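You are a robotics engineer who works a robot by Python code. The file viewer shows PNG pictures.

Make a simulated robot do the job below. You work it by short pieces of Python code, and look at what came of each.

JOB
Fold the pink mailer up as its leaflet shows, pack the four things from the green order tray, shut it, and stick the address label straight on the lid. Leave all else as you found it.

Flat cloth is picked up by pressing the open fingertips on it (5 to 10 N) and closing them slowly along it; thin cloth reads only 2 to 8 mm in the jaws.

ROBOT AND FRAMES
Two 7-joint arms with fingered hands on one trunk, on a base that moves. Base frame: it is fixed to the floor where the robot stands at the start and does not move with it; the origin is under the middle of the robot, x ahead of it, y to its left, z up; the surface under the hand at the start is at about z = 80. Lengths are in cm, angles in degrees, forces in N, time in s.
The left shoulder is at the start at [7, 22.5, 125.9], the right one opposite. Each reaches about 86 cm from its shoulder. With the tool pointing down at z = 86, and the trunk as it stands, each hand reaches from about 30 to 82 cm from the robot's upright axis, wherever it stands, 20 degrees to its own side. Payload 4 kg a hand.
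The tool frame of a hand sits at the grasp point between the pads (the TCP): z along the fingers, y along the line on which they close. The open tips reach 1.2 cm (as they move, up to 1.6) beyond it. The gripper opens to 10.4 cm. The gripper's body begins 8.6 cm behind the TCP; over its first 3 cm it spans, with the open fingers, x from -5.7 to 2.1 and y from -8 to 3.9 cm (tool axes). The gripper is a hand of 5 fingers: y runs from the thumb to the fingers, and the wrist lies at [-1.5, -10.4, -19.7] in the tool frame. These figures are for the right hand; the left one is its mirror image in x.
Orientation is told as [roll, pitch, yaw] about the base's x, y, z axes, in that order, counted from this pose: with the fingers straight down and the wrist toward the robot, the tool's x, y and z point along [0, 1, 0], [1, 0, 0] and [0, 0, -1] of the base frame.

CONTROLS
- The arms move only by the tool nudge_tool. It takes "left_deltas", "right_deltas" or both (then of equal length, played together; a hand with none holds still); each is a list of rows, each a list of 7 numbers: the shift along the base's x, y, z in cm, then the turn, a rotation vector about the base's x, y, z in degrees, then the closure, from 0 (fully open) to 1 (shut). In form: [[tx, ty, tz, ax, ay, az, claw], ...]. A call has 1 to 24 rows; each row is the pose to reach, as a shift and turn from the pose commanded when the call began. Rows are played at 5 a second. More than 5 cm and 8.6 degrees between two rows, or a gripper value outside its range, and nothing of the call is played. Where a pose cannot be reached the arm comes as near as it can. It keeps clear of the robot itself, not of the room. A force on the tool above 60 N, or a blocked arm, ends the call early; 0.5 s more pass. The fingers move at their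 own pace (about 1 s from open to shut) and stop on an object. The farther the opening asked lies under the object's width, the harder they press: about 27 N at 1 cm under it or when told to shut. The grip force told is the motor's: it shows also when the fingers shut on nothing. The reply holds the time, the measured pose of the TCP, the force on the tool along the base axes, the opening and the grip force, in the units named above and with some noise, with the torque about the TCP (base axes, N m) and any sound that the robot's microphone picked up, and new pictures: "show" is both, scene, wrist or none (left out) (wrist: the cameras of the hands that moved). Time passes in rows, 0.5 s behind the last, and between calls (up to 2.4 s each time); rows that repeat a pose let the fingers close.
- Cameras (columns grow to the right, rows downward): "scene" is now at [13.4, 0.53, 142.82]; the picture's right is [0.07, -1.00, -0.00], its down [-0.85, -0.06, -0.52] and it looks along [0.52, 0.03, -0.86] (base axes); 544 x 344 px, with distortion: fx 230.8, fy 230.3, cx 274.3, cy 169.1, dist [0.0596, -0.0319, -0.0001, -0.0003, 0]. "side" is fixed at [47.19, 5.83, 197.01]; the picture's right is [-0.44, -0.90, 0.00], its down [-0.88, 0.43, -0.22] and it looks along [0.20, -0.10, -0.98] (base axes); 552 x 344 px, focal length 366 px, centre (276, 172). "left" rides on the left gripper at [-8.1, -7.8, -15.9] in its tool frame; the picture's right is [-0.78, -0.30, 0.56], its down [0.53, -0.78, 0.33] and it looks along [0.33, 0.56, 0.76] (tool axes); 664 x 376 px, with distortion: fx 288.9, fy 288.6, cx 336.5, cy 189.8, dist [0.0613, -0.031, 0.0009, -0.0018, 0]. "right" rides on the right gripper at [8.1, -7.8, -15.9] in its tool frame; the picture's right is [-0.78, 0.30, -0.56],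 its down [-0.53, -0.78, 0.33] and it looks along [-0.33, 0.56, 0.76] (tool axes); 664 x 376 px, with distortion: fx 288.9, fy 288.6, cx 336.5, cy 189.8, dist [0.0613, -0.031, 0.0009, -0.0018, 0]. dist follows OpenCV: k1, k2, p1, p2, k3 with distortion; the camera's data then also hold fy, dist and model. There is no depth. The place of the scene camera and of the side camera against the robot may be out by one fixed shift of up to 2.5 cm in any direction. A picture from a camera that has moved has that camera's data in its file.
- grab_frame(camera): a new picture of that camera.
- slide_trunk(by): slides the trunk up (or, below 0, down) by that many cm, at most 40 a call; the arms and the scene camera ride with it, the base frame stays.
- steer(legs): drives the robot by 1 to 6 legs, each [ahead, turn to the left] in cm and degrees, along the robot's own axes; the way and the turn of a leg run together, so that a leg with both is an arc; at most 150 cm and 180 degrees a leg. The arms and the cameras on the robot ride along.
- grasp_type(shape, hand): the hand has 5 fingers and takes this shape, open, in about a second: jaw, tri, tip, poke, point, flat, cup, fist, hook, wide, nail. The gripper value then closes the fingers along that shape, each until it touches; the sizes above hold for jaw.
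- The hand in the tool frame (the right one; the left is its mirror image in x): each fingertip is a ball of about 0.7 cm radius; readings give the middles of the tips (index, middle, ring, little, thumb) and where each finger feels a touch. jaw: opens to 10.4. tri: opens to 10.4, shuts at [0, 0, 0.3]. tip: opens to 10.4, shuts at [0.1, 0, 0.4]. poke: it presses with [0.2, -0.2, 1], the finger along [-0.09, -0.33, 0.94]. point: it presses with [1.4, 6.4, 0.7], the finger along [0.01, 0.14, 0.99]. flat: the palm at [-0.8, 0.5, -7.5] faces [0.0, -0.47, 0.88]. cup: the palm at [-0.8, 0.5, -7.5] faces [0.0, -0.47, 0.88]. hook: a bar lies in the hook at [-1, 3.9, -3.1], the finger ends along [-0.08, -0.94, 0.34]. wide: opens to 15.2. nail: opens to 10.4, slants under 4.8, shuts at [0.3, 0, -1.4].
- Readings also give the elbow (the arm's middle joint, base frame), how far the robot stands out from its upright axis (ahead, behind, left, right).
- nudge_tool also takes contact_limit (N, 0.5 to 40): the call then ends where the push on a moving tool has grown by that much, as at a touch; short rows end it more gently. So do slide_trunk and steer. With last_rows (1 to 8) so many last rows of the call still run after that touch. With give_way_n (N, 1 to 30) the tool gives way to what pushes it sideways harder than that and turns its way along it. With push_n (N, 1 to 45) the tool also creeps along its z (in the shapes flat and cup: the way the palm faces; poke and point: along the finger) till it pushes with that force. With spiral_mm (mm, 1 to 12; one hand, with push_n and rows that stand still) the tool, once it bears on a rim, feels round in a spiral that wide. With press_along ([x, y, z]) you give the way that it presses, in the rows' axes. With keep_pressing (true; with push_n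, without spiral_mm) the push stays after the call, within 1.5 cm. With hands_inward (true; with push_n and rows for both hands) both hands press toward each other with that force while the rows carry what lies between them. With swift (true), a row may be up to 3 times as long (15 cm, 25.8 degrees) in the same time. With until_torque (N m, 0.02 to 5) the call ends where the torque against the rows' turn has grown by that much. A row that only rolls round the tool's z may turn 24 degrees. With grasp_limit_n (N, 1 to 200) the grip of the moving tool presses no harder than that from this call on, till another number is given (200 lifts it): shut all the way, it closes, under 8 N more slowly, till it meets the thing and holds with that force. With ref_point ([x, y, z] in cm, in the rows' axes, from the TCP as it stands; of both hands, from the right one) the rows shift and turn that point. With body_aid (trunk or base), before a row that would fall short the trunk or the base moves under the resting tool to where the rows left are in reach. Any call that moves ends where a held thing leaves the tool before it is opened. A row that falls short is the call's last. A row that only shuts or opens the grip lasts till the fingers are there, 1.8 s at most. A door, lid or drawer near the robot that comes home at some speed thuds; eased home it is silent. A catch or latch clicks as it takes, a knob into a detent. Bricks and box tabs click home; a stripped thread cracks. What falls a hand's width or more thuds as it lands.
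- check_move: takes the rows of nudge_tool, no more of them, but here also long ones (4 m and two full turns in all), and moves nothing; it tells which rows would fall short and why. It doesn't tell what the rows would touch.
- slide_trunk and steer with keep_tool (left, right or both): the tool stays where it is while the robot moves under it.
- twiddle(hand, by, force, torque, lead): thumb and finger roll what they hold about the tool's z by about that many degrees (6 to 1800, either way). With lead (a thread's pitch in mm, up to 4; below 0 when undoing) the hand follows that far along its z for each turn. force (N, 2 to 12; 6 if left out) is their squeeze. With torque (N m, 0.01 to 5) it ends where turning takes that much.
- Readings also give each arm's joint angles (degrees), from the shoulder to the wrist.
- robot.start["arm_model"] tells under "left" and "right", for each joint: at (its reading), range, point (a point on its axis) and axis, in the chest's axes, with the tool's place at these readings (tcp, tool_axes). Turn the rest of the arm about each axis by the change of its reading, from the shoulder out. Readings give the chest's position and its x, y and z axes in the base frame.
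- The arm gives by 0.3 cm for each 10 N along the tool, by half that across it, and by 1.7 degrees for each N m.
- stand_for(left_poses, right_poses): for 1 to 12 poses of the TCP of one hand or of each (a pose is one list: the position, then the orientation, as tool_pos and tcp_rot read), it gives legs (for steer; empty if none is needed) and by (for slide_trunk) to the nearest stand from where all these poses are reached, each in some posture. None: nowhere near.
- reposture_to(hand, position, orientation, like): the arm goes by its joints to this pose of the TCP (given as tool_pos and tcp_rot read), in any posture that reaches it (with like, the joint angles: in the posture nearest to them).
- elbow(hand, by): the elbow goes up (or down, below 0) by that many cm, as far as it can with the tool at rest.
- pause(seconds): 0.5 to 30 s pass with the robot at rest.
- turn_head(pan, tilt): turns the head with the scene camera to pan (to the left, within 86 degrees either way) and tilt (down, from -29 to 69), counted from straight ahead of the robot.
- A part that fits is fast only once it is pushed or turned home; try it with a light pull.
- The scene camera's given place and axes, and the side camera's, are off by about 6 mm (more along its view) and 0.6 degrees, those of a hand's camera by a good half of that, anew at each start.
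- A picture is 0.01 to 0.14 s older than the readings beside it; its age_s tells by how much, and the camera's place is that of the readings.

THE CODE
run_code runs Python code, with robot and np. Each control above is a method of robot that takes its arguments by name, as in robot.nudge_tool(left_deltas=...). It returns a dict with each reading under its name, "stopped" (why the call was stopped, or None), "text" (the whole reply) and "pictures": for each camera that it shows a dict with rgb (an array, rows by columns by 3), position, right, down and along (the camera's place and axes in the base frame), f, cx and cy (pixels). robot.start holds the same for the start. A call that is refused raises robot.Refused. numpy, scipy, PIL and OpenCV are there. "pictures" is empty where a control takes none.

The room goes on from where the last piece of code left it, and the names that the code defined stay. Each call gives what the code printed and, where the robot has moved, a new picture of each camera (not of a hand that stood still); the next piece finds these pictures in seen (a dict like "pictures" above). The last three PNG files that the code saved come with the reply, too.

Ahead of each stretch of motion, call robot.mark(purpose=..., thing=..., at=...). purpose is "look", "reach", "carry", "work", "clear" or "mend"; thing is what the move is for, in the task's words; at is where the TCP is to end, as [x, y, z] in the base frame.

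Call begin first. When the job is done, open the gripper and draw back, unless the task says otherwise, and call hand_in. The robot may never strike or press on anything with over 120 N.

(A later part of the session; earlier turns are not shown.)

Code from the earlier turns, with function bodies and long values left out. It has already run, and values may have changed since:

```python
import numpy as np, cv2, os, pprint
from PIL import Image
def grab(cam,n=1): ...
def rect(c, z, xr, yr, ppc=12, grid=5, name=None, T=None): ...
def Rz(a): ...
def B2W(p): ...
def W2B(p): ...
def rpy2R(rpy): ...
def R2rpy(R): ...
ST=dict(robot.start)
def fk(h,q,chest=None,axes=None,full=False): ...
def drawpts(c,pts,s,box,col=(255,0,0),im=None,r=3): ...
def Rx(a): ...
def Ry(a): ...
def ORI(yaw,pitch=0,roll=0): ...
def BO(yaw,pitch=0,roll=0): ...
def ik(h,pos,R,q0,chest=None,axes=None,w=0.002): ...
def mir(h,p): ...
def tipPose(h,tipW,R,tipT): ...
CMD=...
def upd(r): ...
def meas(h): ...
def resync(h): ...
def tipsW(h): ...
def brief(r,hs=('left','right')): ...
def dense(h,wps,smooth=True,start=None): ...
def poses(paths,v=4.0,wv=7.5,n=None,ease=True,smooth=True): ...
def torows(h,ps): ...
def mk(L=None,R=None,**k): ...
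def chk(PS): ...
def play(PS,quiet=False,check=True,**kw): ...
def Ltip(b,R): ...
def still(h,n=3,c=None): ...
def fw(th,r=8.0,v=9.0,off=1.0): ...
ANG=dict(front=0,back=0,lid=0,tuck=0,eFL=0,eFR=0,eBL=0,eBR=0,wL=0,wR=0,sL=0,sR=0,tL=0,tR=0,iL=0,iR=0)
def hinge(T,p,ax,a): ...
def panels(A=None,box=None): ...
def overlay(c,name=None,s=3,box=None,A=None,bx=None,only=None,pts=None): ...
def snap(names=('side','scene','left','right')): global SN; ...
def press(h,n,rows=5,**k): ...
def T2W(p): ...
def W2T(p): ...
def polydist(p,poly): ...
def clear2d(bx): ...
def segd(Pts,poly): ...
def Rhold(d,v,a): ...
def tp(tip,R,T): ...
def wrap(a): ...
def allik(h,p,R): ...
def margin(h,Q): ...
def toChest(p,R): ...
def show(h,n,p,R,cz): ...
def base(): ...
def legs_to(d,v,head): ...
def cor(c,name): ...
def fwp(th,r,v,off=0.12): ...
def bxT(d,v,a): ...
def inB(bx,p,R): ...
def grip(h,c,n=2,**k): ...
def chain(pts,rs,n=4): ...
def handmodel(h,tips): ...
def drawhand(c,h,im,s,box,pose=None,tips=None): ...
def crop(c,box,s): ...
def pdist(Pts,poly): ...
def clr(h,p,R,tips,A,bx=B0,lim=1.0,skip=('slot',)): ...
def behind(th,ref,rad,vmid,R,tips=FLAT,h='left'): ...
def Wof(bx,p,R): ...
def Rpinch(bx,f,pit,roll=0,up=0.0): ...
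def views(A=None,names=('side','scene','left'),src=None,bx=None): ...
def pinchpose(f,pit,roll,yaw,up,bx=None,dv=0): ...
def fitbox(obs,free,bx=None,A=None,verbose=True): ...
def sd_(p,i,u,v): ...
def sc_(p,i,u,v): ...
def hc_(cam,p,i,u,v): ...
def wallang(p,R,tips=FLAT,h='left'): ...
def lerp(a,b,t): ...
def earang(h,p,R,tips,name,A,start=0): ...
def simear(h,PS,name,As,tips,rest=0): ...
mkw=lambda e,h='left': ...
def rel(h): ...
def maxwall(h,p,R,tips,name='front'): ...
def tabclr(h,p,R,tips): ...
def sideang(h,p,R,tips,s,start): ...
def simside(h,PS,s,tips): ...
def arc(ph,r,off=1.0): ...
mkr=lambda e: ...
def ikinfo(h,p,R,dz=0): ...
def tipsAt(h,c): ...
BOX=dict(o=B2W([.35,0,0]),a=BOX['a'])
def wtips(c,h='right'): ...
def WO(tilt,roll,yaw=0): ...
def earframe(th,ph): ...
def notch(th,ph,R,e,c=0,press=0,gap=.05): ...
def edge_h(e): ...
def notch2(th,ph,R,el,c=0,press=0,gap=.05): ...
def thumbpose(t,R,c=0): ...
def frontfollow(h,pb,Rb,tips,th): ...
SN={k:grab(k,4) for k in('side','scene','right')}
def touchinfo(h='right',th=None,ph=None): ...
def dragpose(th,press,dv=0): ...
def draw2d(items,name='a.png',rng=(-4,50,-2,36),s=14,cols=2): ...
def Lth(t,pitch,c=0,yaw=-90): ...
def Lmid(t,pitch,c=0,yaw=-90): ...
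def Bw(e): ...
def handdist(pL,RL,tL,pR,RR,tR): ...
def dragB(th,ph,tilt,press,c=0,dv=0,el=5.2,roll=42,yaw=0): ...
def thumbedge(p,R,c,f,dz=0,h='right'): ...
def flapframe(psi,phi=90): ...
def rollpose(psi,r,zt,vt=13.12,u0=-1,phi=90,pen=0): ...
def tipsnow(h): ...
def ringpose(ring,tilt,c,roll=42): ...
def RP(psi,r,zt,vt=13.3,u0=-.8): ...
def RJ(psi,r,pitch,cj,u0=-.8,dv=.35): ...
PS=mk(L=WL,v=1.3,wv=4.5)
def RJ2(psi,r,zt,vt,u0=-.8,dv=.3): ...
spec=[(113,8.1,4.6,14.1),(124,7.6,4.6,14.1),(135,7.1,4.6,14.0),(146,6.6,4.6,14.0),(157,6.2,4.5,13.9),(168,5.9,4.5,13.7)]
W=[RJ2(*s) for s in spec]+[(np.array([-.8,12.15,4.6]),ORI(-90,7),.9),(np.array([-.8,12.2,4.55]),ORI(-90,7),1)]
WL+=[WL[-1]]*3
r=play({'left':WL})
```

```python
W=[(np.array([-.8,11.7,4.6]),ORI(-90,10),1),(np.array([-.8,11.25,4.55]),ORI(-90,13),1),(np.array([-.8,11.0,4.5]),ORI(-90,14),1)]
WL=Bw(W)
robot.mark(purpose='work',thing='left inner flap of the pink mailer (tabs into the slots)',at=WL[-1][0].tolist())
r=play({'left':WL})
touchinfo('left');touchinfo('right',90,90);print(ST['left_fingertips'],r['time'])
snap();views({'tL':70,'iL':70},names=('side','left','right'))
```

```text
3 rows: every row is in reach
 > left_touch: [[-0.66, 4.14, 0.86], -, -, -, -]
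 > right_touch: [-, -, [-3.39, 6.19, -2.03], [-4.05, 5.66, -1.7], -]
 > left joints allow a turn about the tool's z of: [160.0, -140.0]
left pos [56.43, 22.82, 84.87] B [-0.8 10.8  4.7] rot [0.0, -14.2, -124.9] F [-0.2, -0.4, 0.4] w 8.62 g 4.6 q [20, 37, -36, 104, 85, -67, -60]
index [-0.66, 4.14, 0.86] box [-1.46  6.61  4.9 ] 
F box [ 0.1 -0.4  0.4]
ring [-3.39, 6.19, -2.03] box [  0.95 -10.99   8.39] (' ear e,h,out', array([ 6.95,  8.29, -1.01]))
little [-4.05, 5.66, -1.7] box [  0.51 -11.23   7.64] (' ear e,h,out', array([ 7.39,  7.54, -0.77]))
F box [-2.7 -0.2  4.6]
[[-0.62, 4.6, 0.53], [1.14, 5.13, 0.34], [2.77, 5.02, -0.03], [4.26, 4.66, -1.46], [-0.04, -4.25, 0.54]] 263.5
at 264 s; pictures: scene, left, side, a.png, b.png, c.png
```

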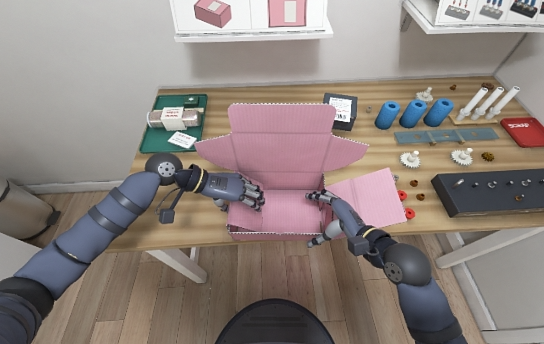

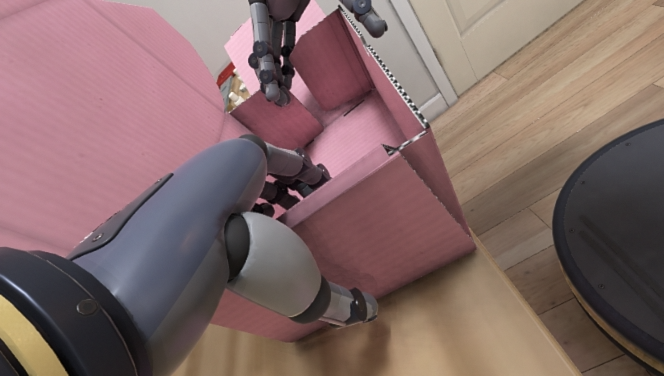

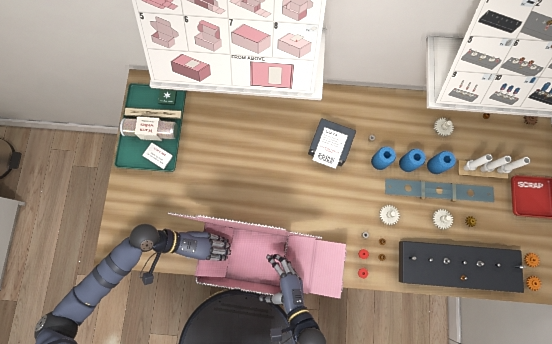

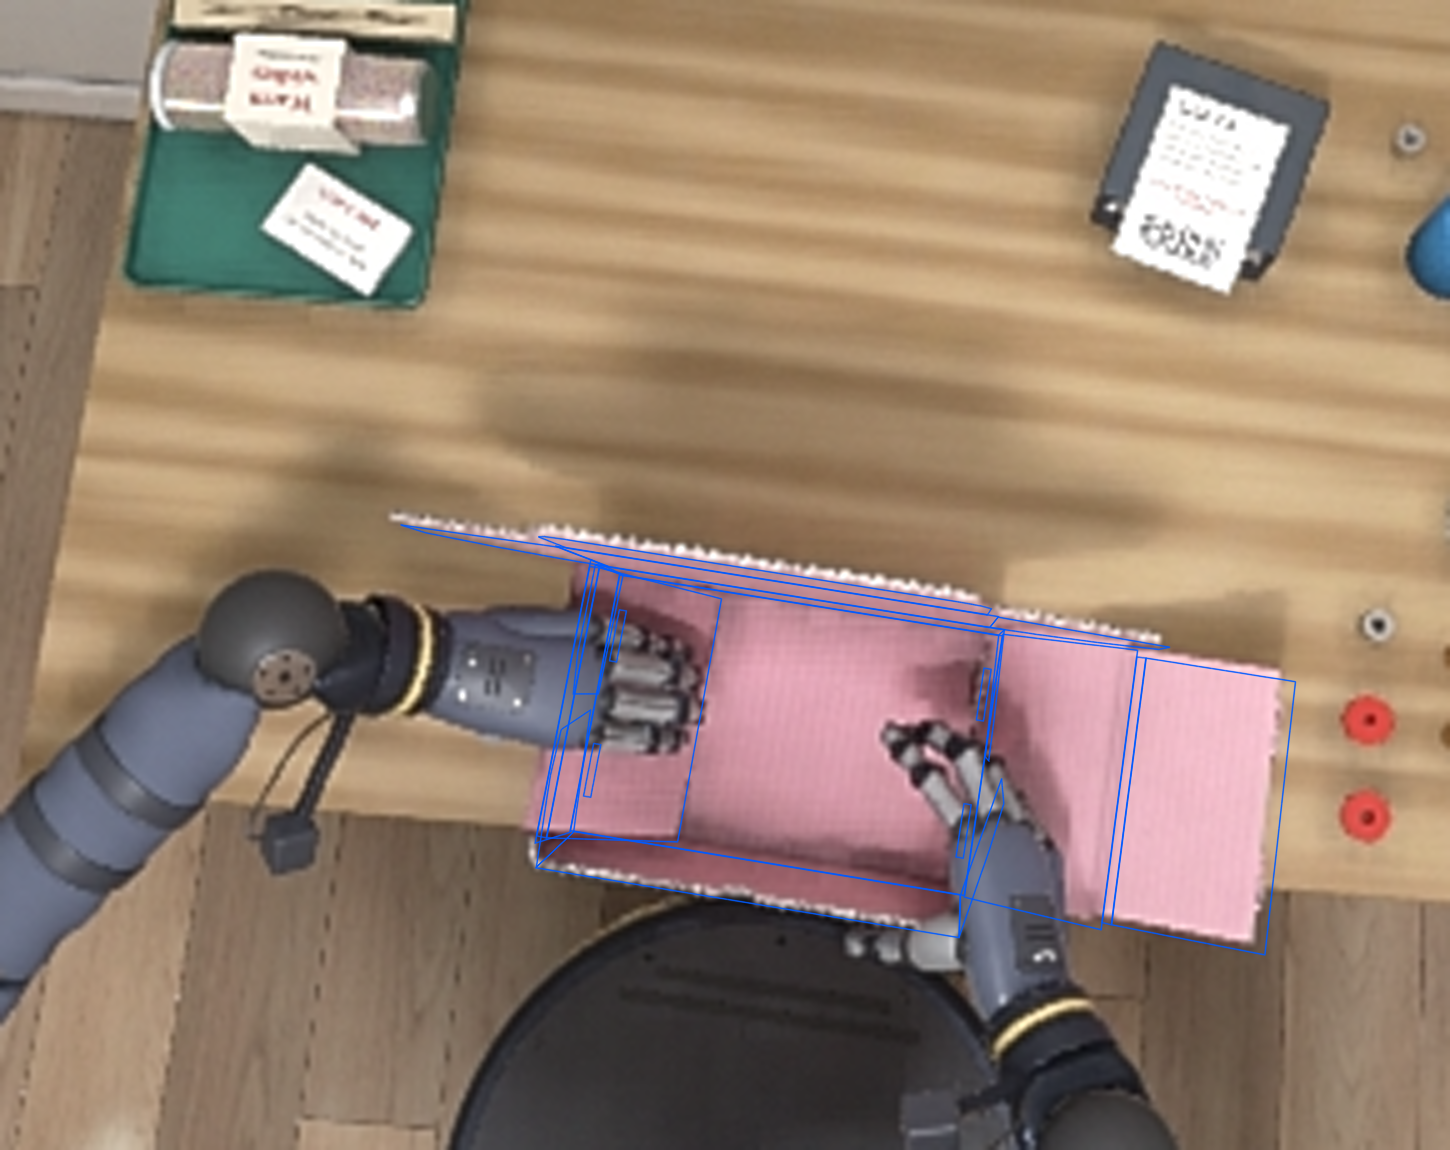

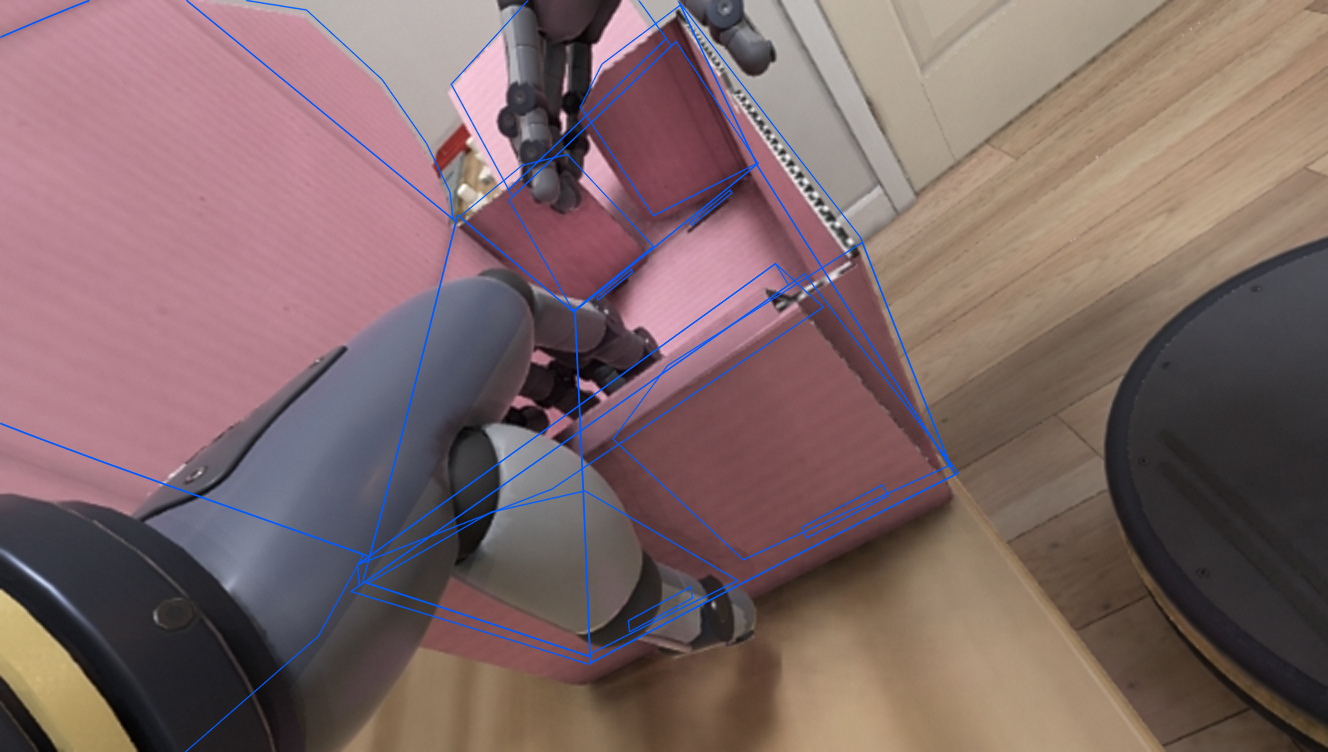

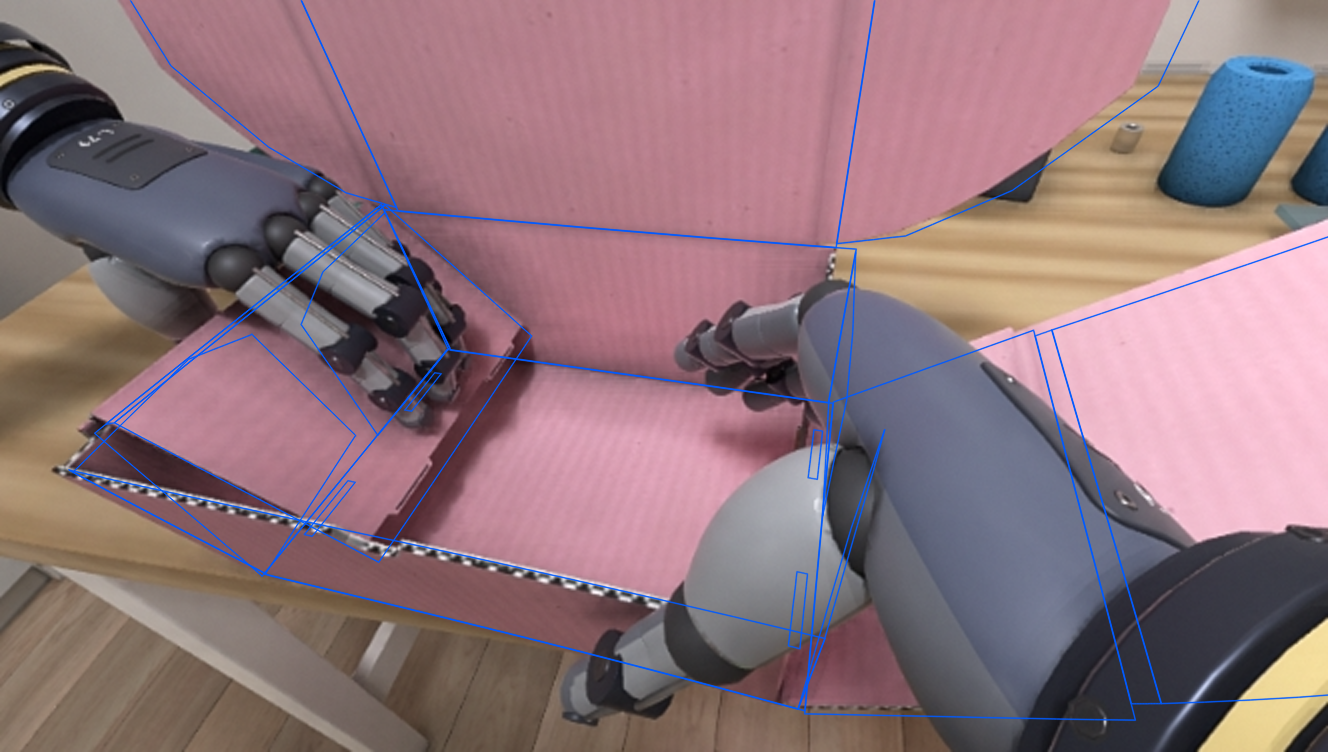

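```python
cl=grab('left',6);cr=grab('right',6)
Image.fromarray(crop(cl,(340,95,490,215),9)).save('a.png')
Image.fromarray(crop(cr,(10,170,130,270),11)).save('b.png')
Image.fromarray(crop(cl,(200,0,400,150),7)).save('c.png')
```

```text
at 268 s; pictures: a.png, b.png, c.png
```

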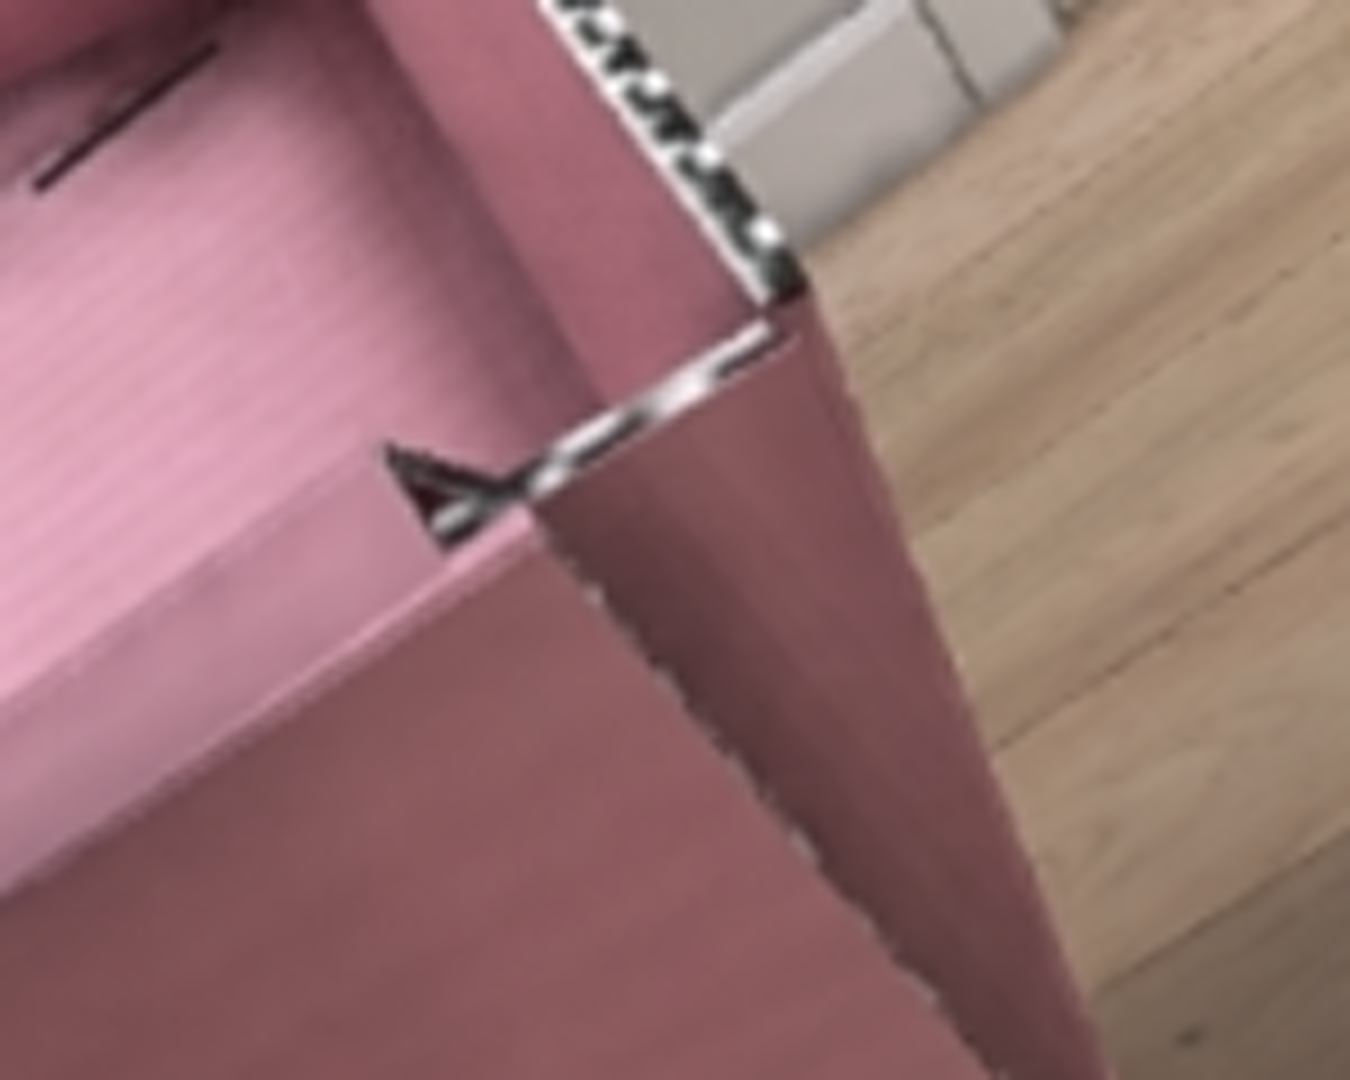

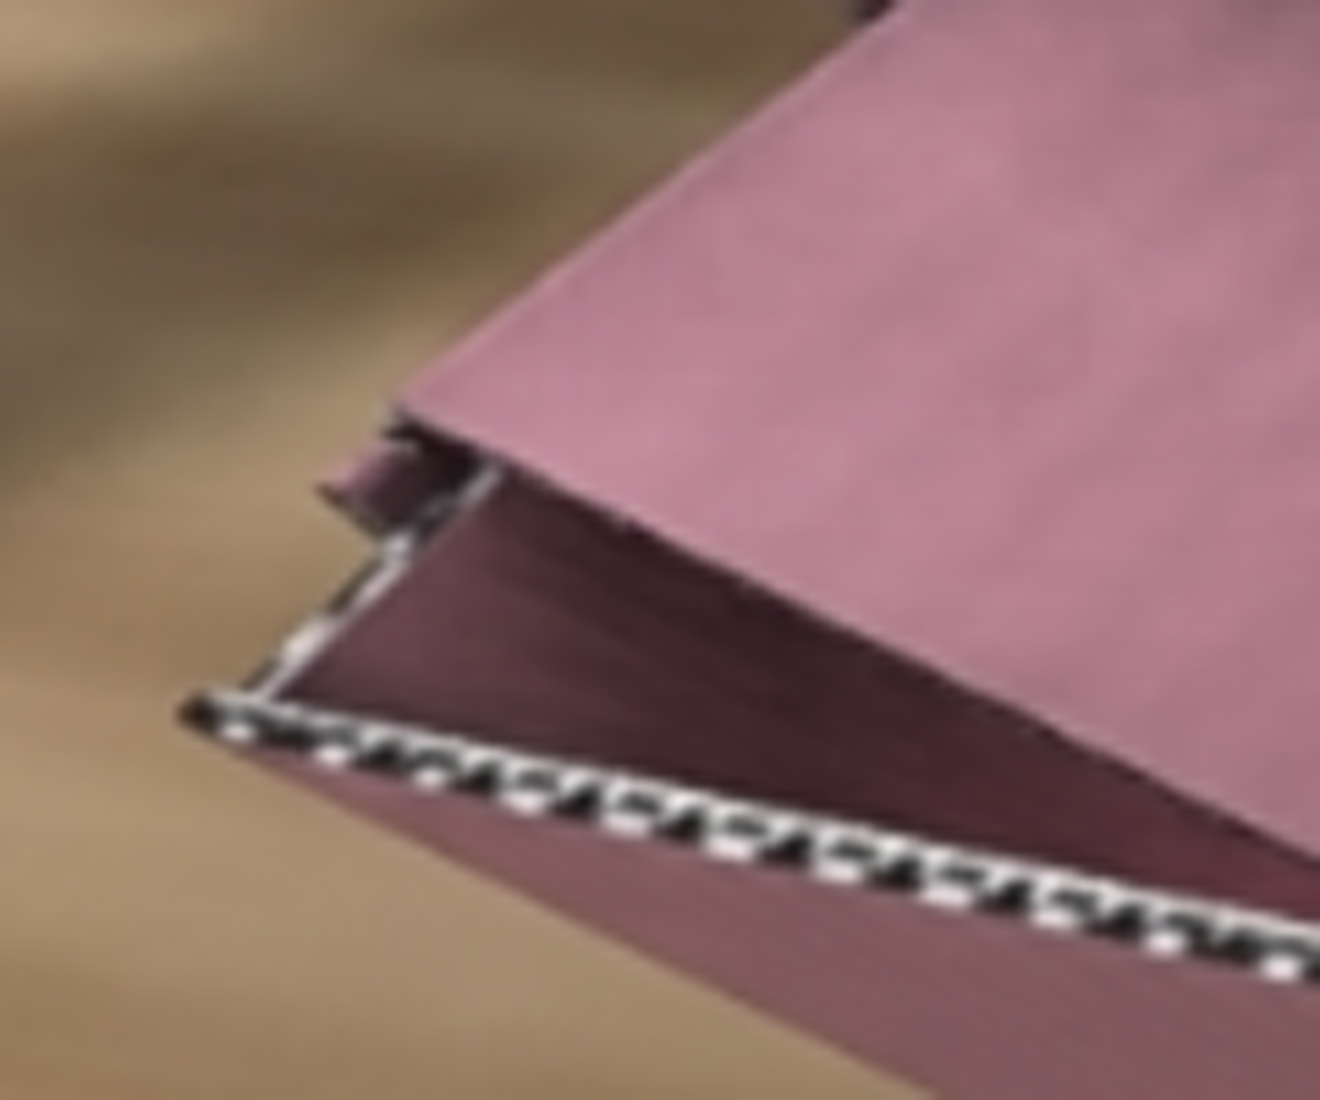

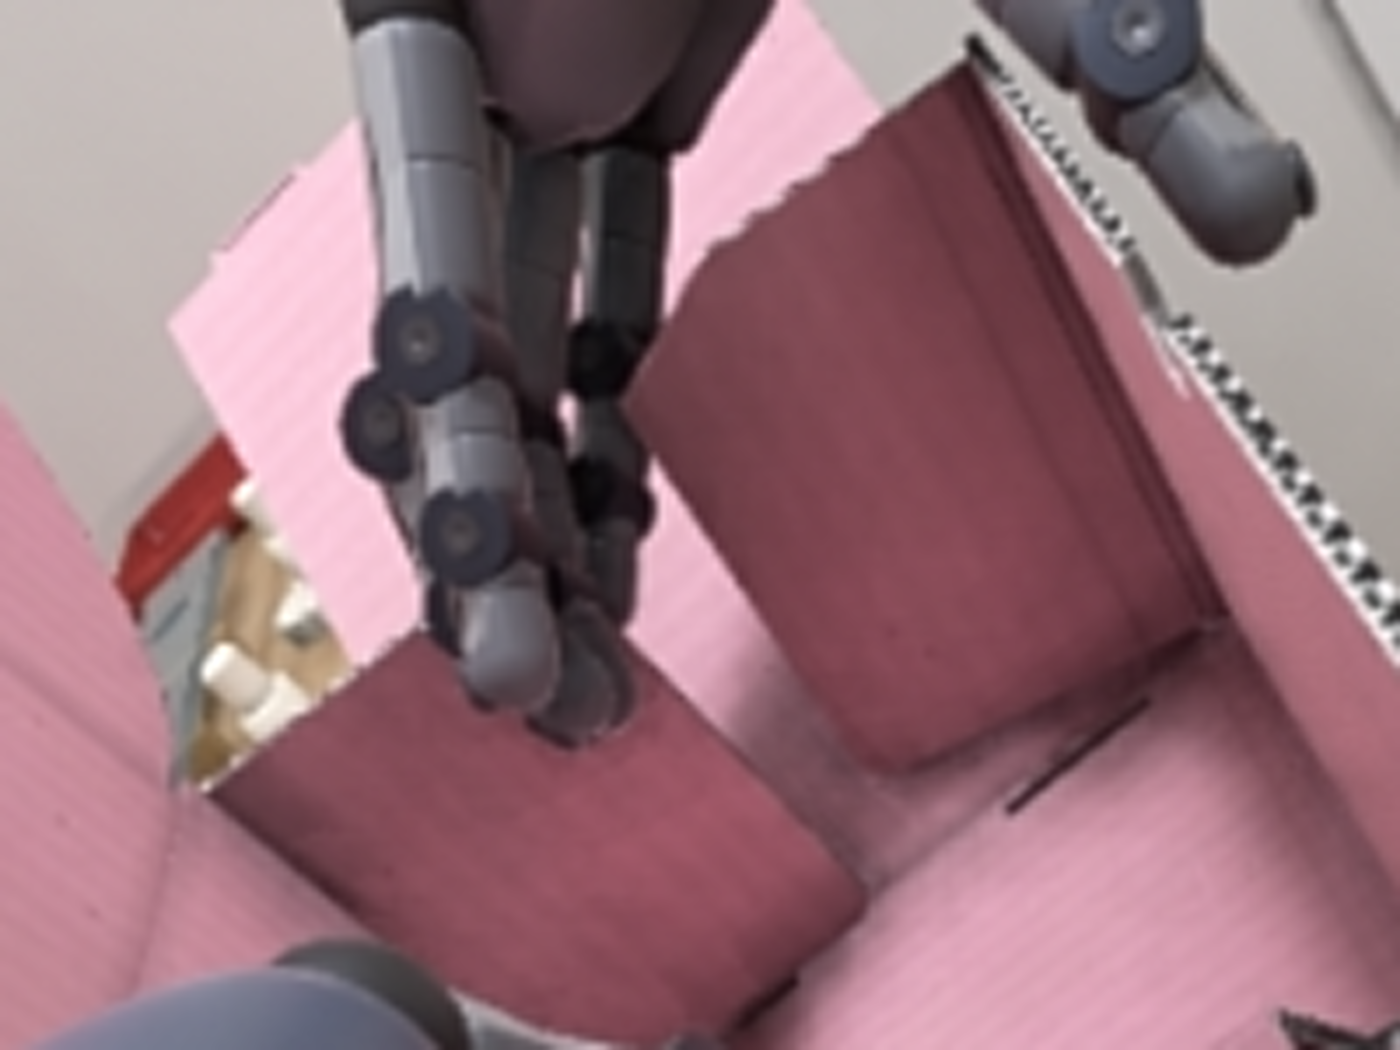

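```python
obs=[sd_('iR',2,1280,668),sd_('iR',1,1252,940),sd_('wL',4,392,515),sd_('wR',4,1163,637),sd_('front',2,531,858),
 hc_('right','front',2,60,470),hc_('right','back',3,832,248),hc_('right','sR',2,1012,329)]
b2,a2=fitbox(obs,['x','y','a','back','front','sR'])
BOX.update(o=b2['o'],a=b2['a']);ANG.update({k:round(float(a2[k]),1) for k in('back','front','sR')})
touchinfo('left');touchinfo('right',ANG['back'],95);print(rel('left')[0],np.array([W2B(x) for x in tipsnow('left')]).round(1).tolist())
ws=np.r_[8.9,np.arange(8.4,1.3,-.5)];W=[]
for w in ws:
    c=1-w/10.4;pt=np.interp(w,[1.4,8.9],[7,14]);R=ORI(-90,pt);yt=w/2+.72
    vt=np.interp(w,[1.4,6.9,8.9],[13.45,13.6,14.9])
    W.append((np.array([-.9,vt-yt*np.cos(np.radians(pt)),4.55]),R,c))
W.append((W[-1][0]+[0,0,-.05],W[-1][1],1));W.append((W[-1][0]+[0,0,-.05],W[-1][1],1))
print([ (round(p[1],1),round(c,2)) for p,R,c in W])
WL=Bw(W)
robot.mark(purpose='work',thing='left inner flap of the pink mailer (tabs into the slots)',at=WL[-1][0].tolist())
r=play({'left':WL})
print([l for l in r['text'].split('\n') if any(k in l.lower() for k in('sound','click','heard'))])
touchinfo('left');touchinfo('right',90,90);print(ST['left_fingertips'],r['time'])
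snap();views({'tL':90,'iL':90},names=('side','left','right'))
```

```text
T [  7.27 -46.44   0.15] yaw-TA -4.2 {} {'back': np.float64(90.8), 'front': np.float64(80.8), 'sR': np.float64(39.9)} res [0.1 0.1 0.1 0.3 0.4 0.3 0.5 0.5]
index [-0.66, 4.14, 0.86] box [-1.84  6.01  4.9 ] 
F box [ 0.1 -0.4  0.4]
ring [-3.39, 6.19, -2.03] box [  0.5  -11.6    8.39] (' ear e,h,out', array([7.29, 8.4 , 0.24]))
little [-4.05, 5.66, -1.7] box [  0.06 -11.84   7.64] (' ear e,h,out', array([7.72, 7.65, 0.52]))
F box [-2.7 -0.2  4.6]
[-1.17 10.23  4.72] [[-1.8, 5.6, 5.3], [-0.0, 5.2, 5.6], [1.6, 5.4, 6.0], [3.1, 6.1, 7.3], [-1.2, 14.2, 3.2]]
[(np.float64(9.9), np.float64(0.14)), (np.float64(9.8), np.float64(0.19)), (np.float64(9.7), np.float64(0.24)), (np.float64(9.6), np.float64(0.29)), (np.float64(9.5), np.float64(0.34)), (np.float64(9.7), np.float64(0.38)), (np.float64(10.0), np.float64(0.43)), (np.float64(10.2), np.float64(0.48)), (np.float64(10.4), np.float64(0.53)), (np.float64(10.7), np.float64(0.58)), (np.float64(10.9), np.float64(0.62)), (np.float64(11.1), np.float64(0.67)), (np.float64(11.3), np.float64(0.72)), (np.float64(11.6), np.float64(0.77)), (np.float64(11.8), np.float64(0.82)), (np.float64(12.0), np.float64(0.87)), (np.float64(12.0), 1), (np.float64(12.0), 1)]
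18 rows: every row is in reach
STOPPED: stopped in row 9 (left hand): the held thing left the tool; the commanded pose is now the measured one
 > left_touch: [[-0.56, 3.35, 0.71], -, -, -, [-0.05, -2.97, 0.43]]
 > right_touch: [-, -, [-3.41, 6.23, -1.89], [-4.17, 5.75, -1.61], -]
 > left joints allow a turn about the tool's z of: [160.0, -140.0]
 > stopped in row 9 (left hand): the held thing left the tool; the commanded pose is now the measured one
left pos [56.57, 22.37, 85.01] B [-0.8  9.9  4.9] rot [0.0, -11.3, -125.0] F [-0.4, 0.0, 0.3] w 6.0 g 5.0 q [22, 37, -38, 104, 81, -68, -56]
[]
index [-0.56, 3.35, 0.71] box [-1.38  6.52  4.82] 
thumb [-0.05, -2.97, 0.43] box [-0.83 12.77  3.86] 
F box [-0.3 -0.2  0.3]
ring [-3.41, 6.23, -1.89] box [  0.52 -11.57   8.4 ] (' ear e,h,out', array([ 7.38,  8.3 , -0.43]))
little [-4.17, 5.75, -1.61] box [  0.13 -11.92   7.62] (' ear e,h,out', array([ 7.77,  7.52, -0.08]))
F box [-0.6  0.4  1.5]
[[-0.6, 3.9, 0.43], [1.06, 4.01, 0.27], [2.79, 3.82, 0.02], [4.18, 3.57, -1.21], [-0.06, -3.5, 0.34]] 270.0
at 271 s; pictures: scene, left, side, a.png, b.png, c.png
```

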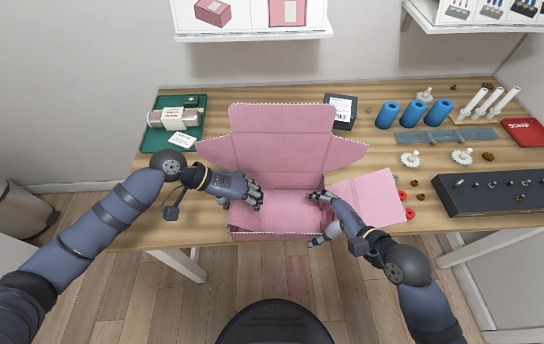

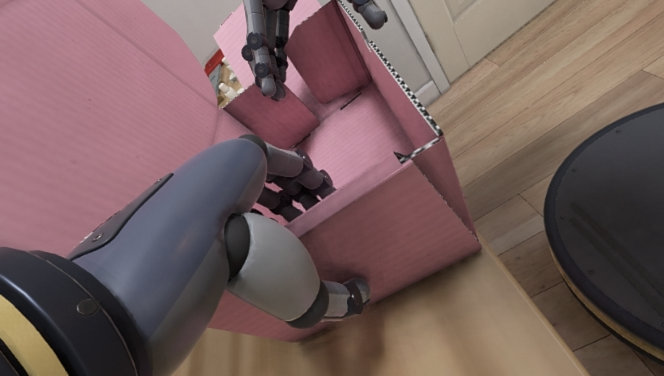

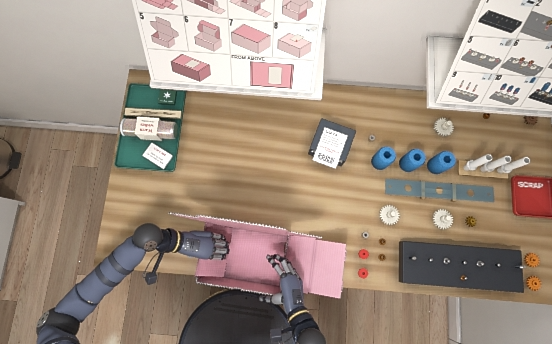

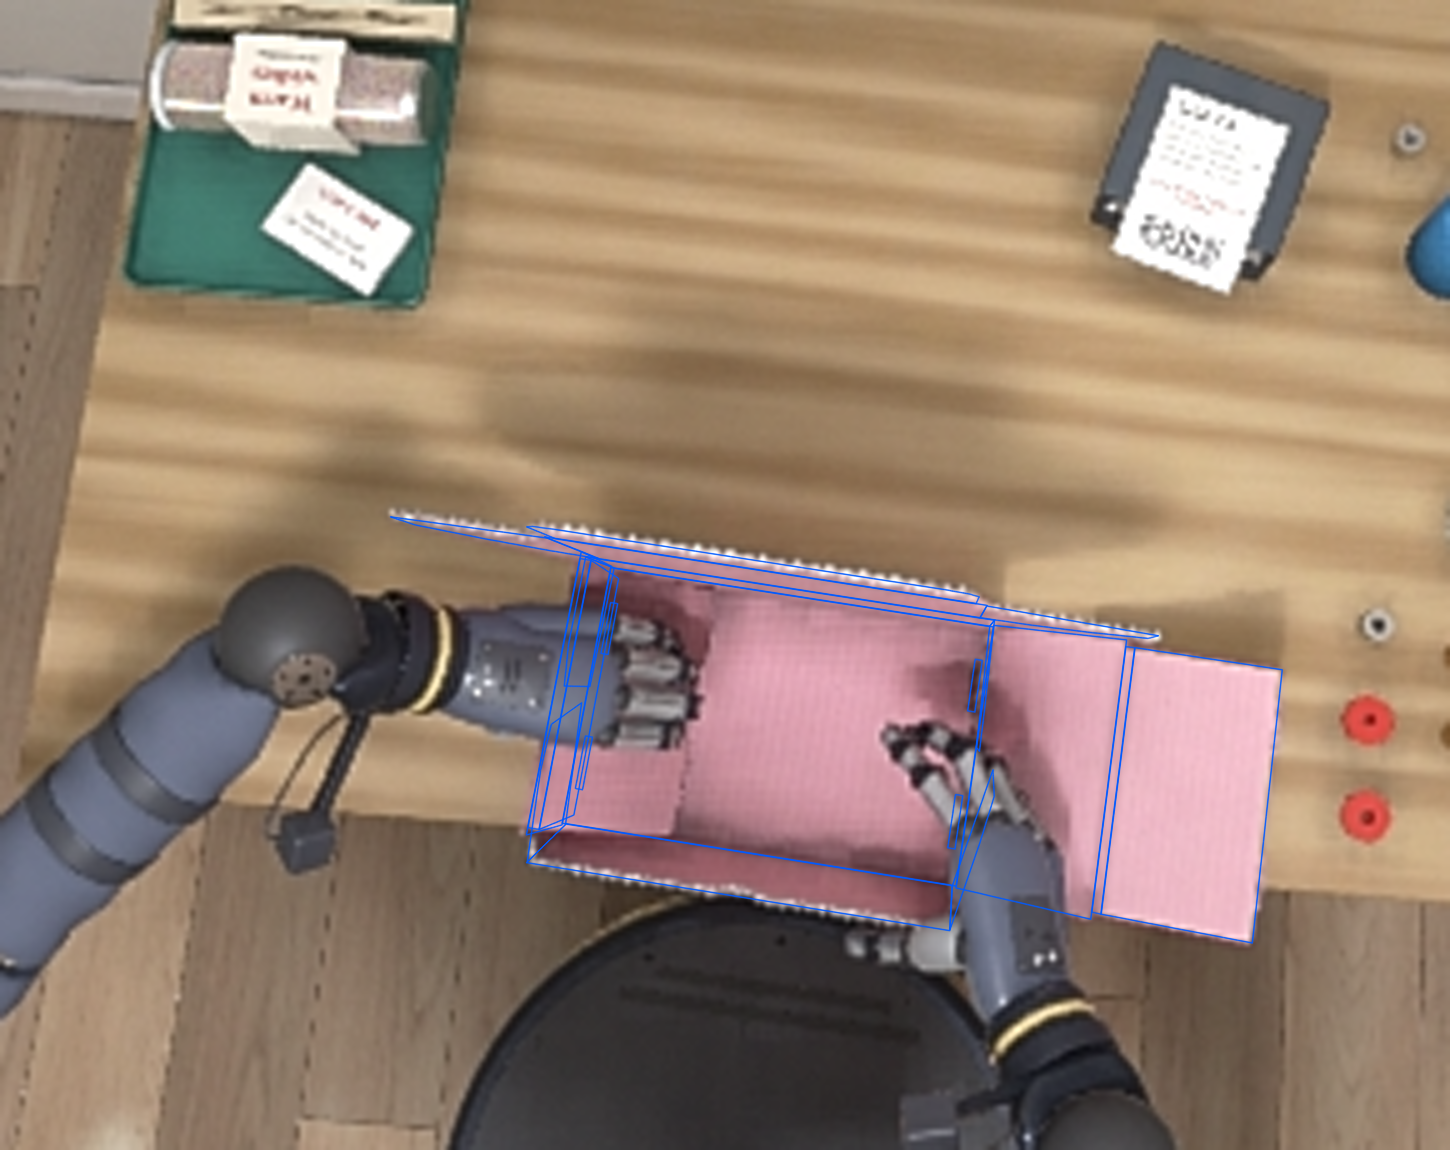

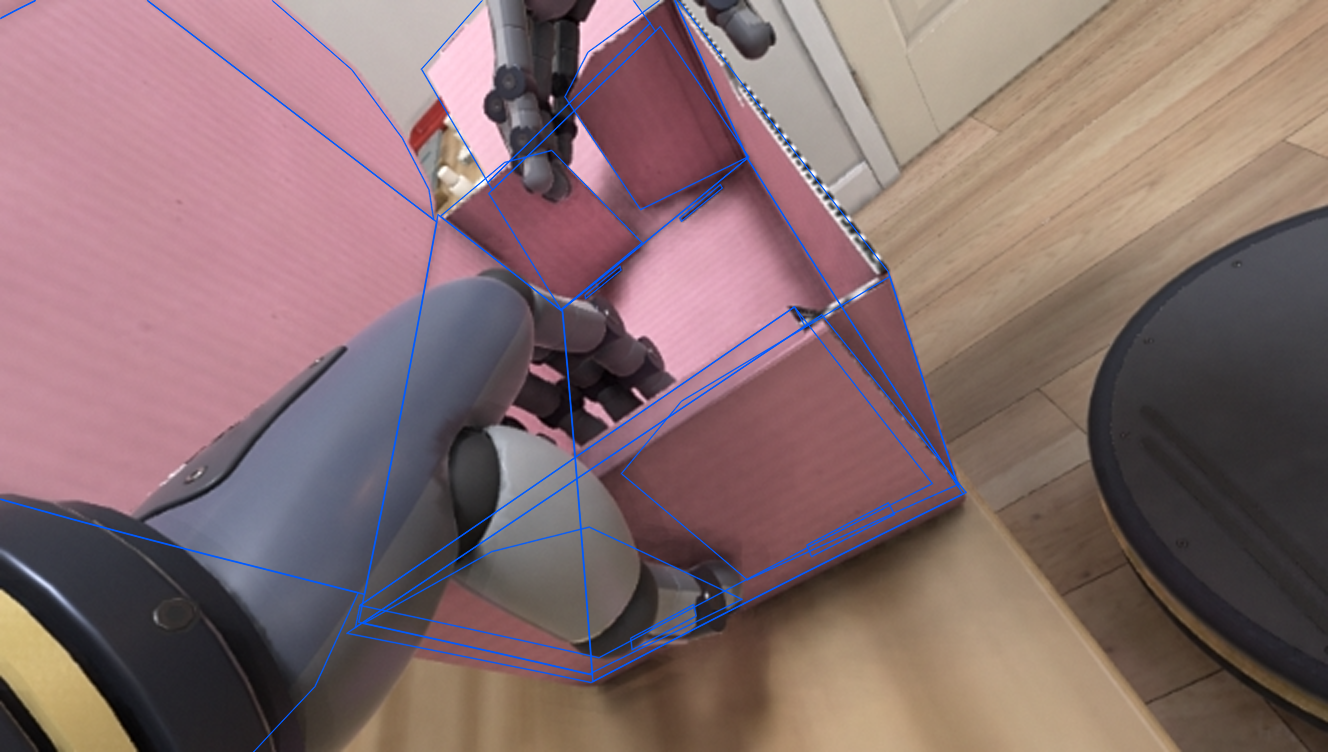

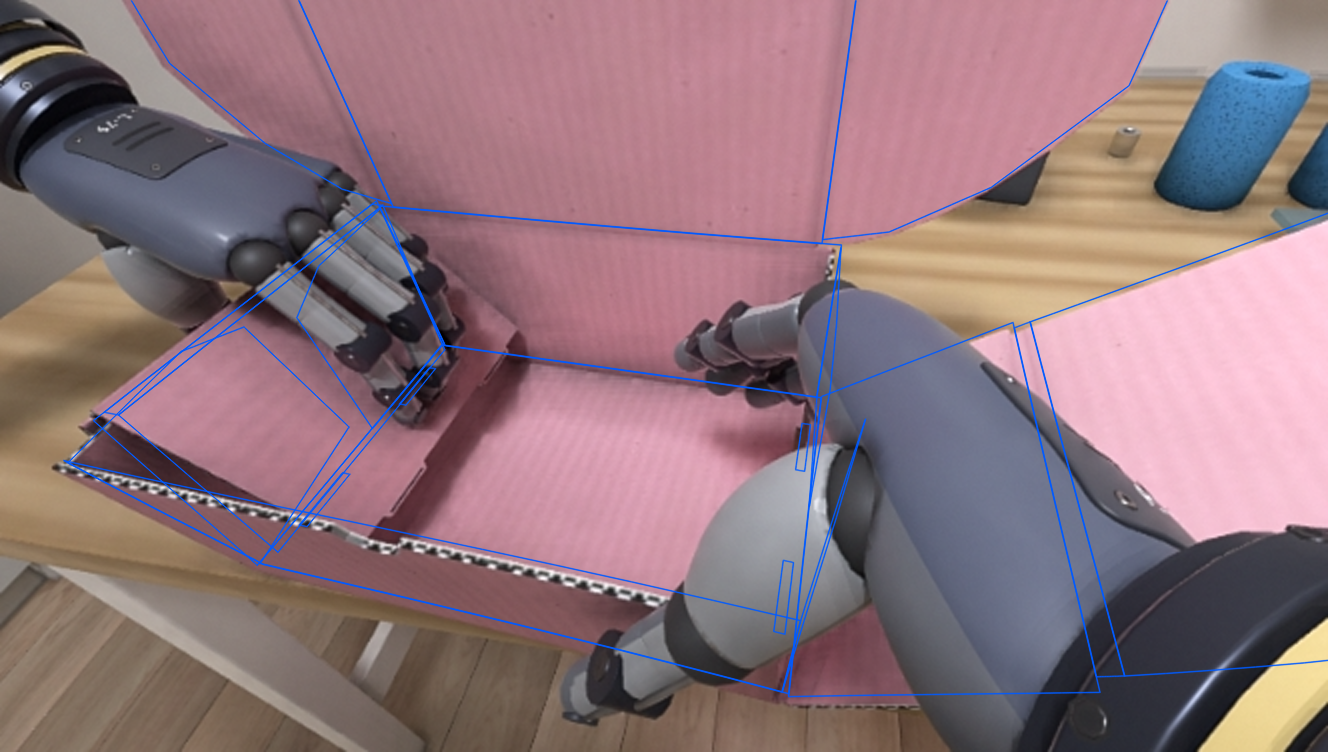

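```python
resync('right');resync('left')
pb,Rb=rel('left')
W=[(pb+[0,.5,-.1],ORI(-90,10),1),(pb+[0,1.0,-.2],ORI(-90,9),1),(pb+[0,1.0,-.2],ORI(-90,9),1)]
WL=Bw(W)
robot.mark(purpose='work',thing='left inner flap of the pink mailer (tabs into the slots)',at=WL[-1][0].tolist())
r=play({'left':WL},grasp_limit_n=200)
print([l for l in r['text'].split('\n') if any(k in l.lower() for k in('sound','click','heard'))])
touchinfo('left');touchinfo('right',90,90);print(ST['left_fingertips'],r['time'])
SN['right']=grab('right');SN['side']=grab('side');views({'tL':90,'iL':90},names=('side','right'))
```

```text
3 rows: every row is in reach
 > left_touch: [[-0.59, 2.86, 0.61], [1.14, 2.86, 0.61], [2.71, 2.63, 0.13], -, [-0.03, -2.31, 0.41]]
 > right_touch: [-, -, [-3.41, 6.11, -1.82], [-4.06, 5.82, -1.62], -]
 > left joints allow a turn about the tool's z of: [160.0, -140.0]
left pos [57.1, 23.11, 84.99] B [-0.8 10.9  4.8] rot [0.0, -9.4, -124.7] F [-0.6, -1.4, 1.6] w 4.66 g 20.1 q [23, 38, -38, 105, 80, -69, -55]
[]
index [-0.59, 2.86, 0.61] box [-1.37  7.93  4.71] 
middle [1.14, 2.86, 0.61] box [0.36 7.93 4.71] 
ring [2.71, 2.63, 0.13] box [1.93 8.24 5.14] 
thumb [-0.03, -2.31, 0.41] box [-0.81 13.07  4.06] 
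F box [ 0.3 -1.5  1.6]
ring [-3.41, 6.11, -1.82] box [  0.5  -11.56   8.43] (' ear e,h,out', array([ 7.4 ,  8.33, -0.44]))
little [-4.06, 5.82, -1.62] box [  0.28 -11.89   7.81] (' ear e,h,out', array([ 7.62,  7.71, -0.11]))
F box [-0.5  1.3  1.9]
[[-0.59, 3.32, 0.33], [1.1, 3.32, 0.36], [2.77, 3.15, 0.0], [4.27, 2.84, -1.23], [0.03, -2.82, 0.33]] 271.9
at 272 s; pictures: scene, left, side, a.png, b.png
```

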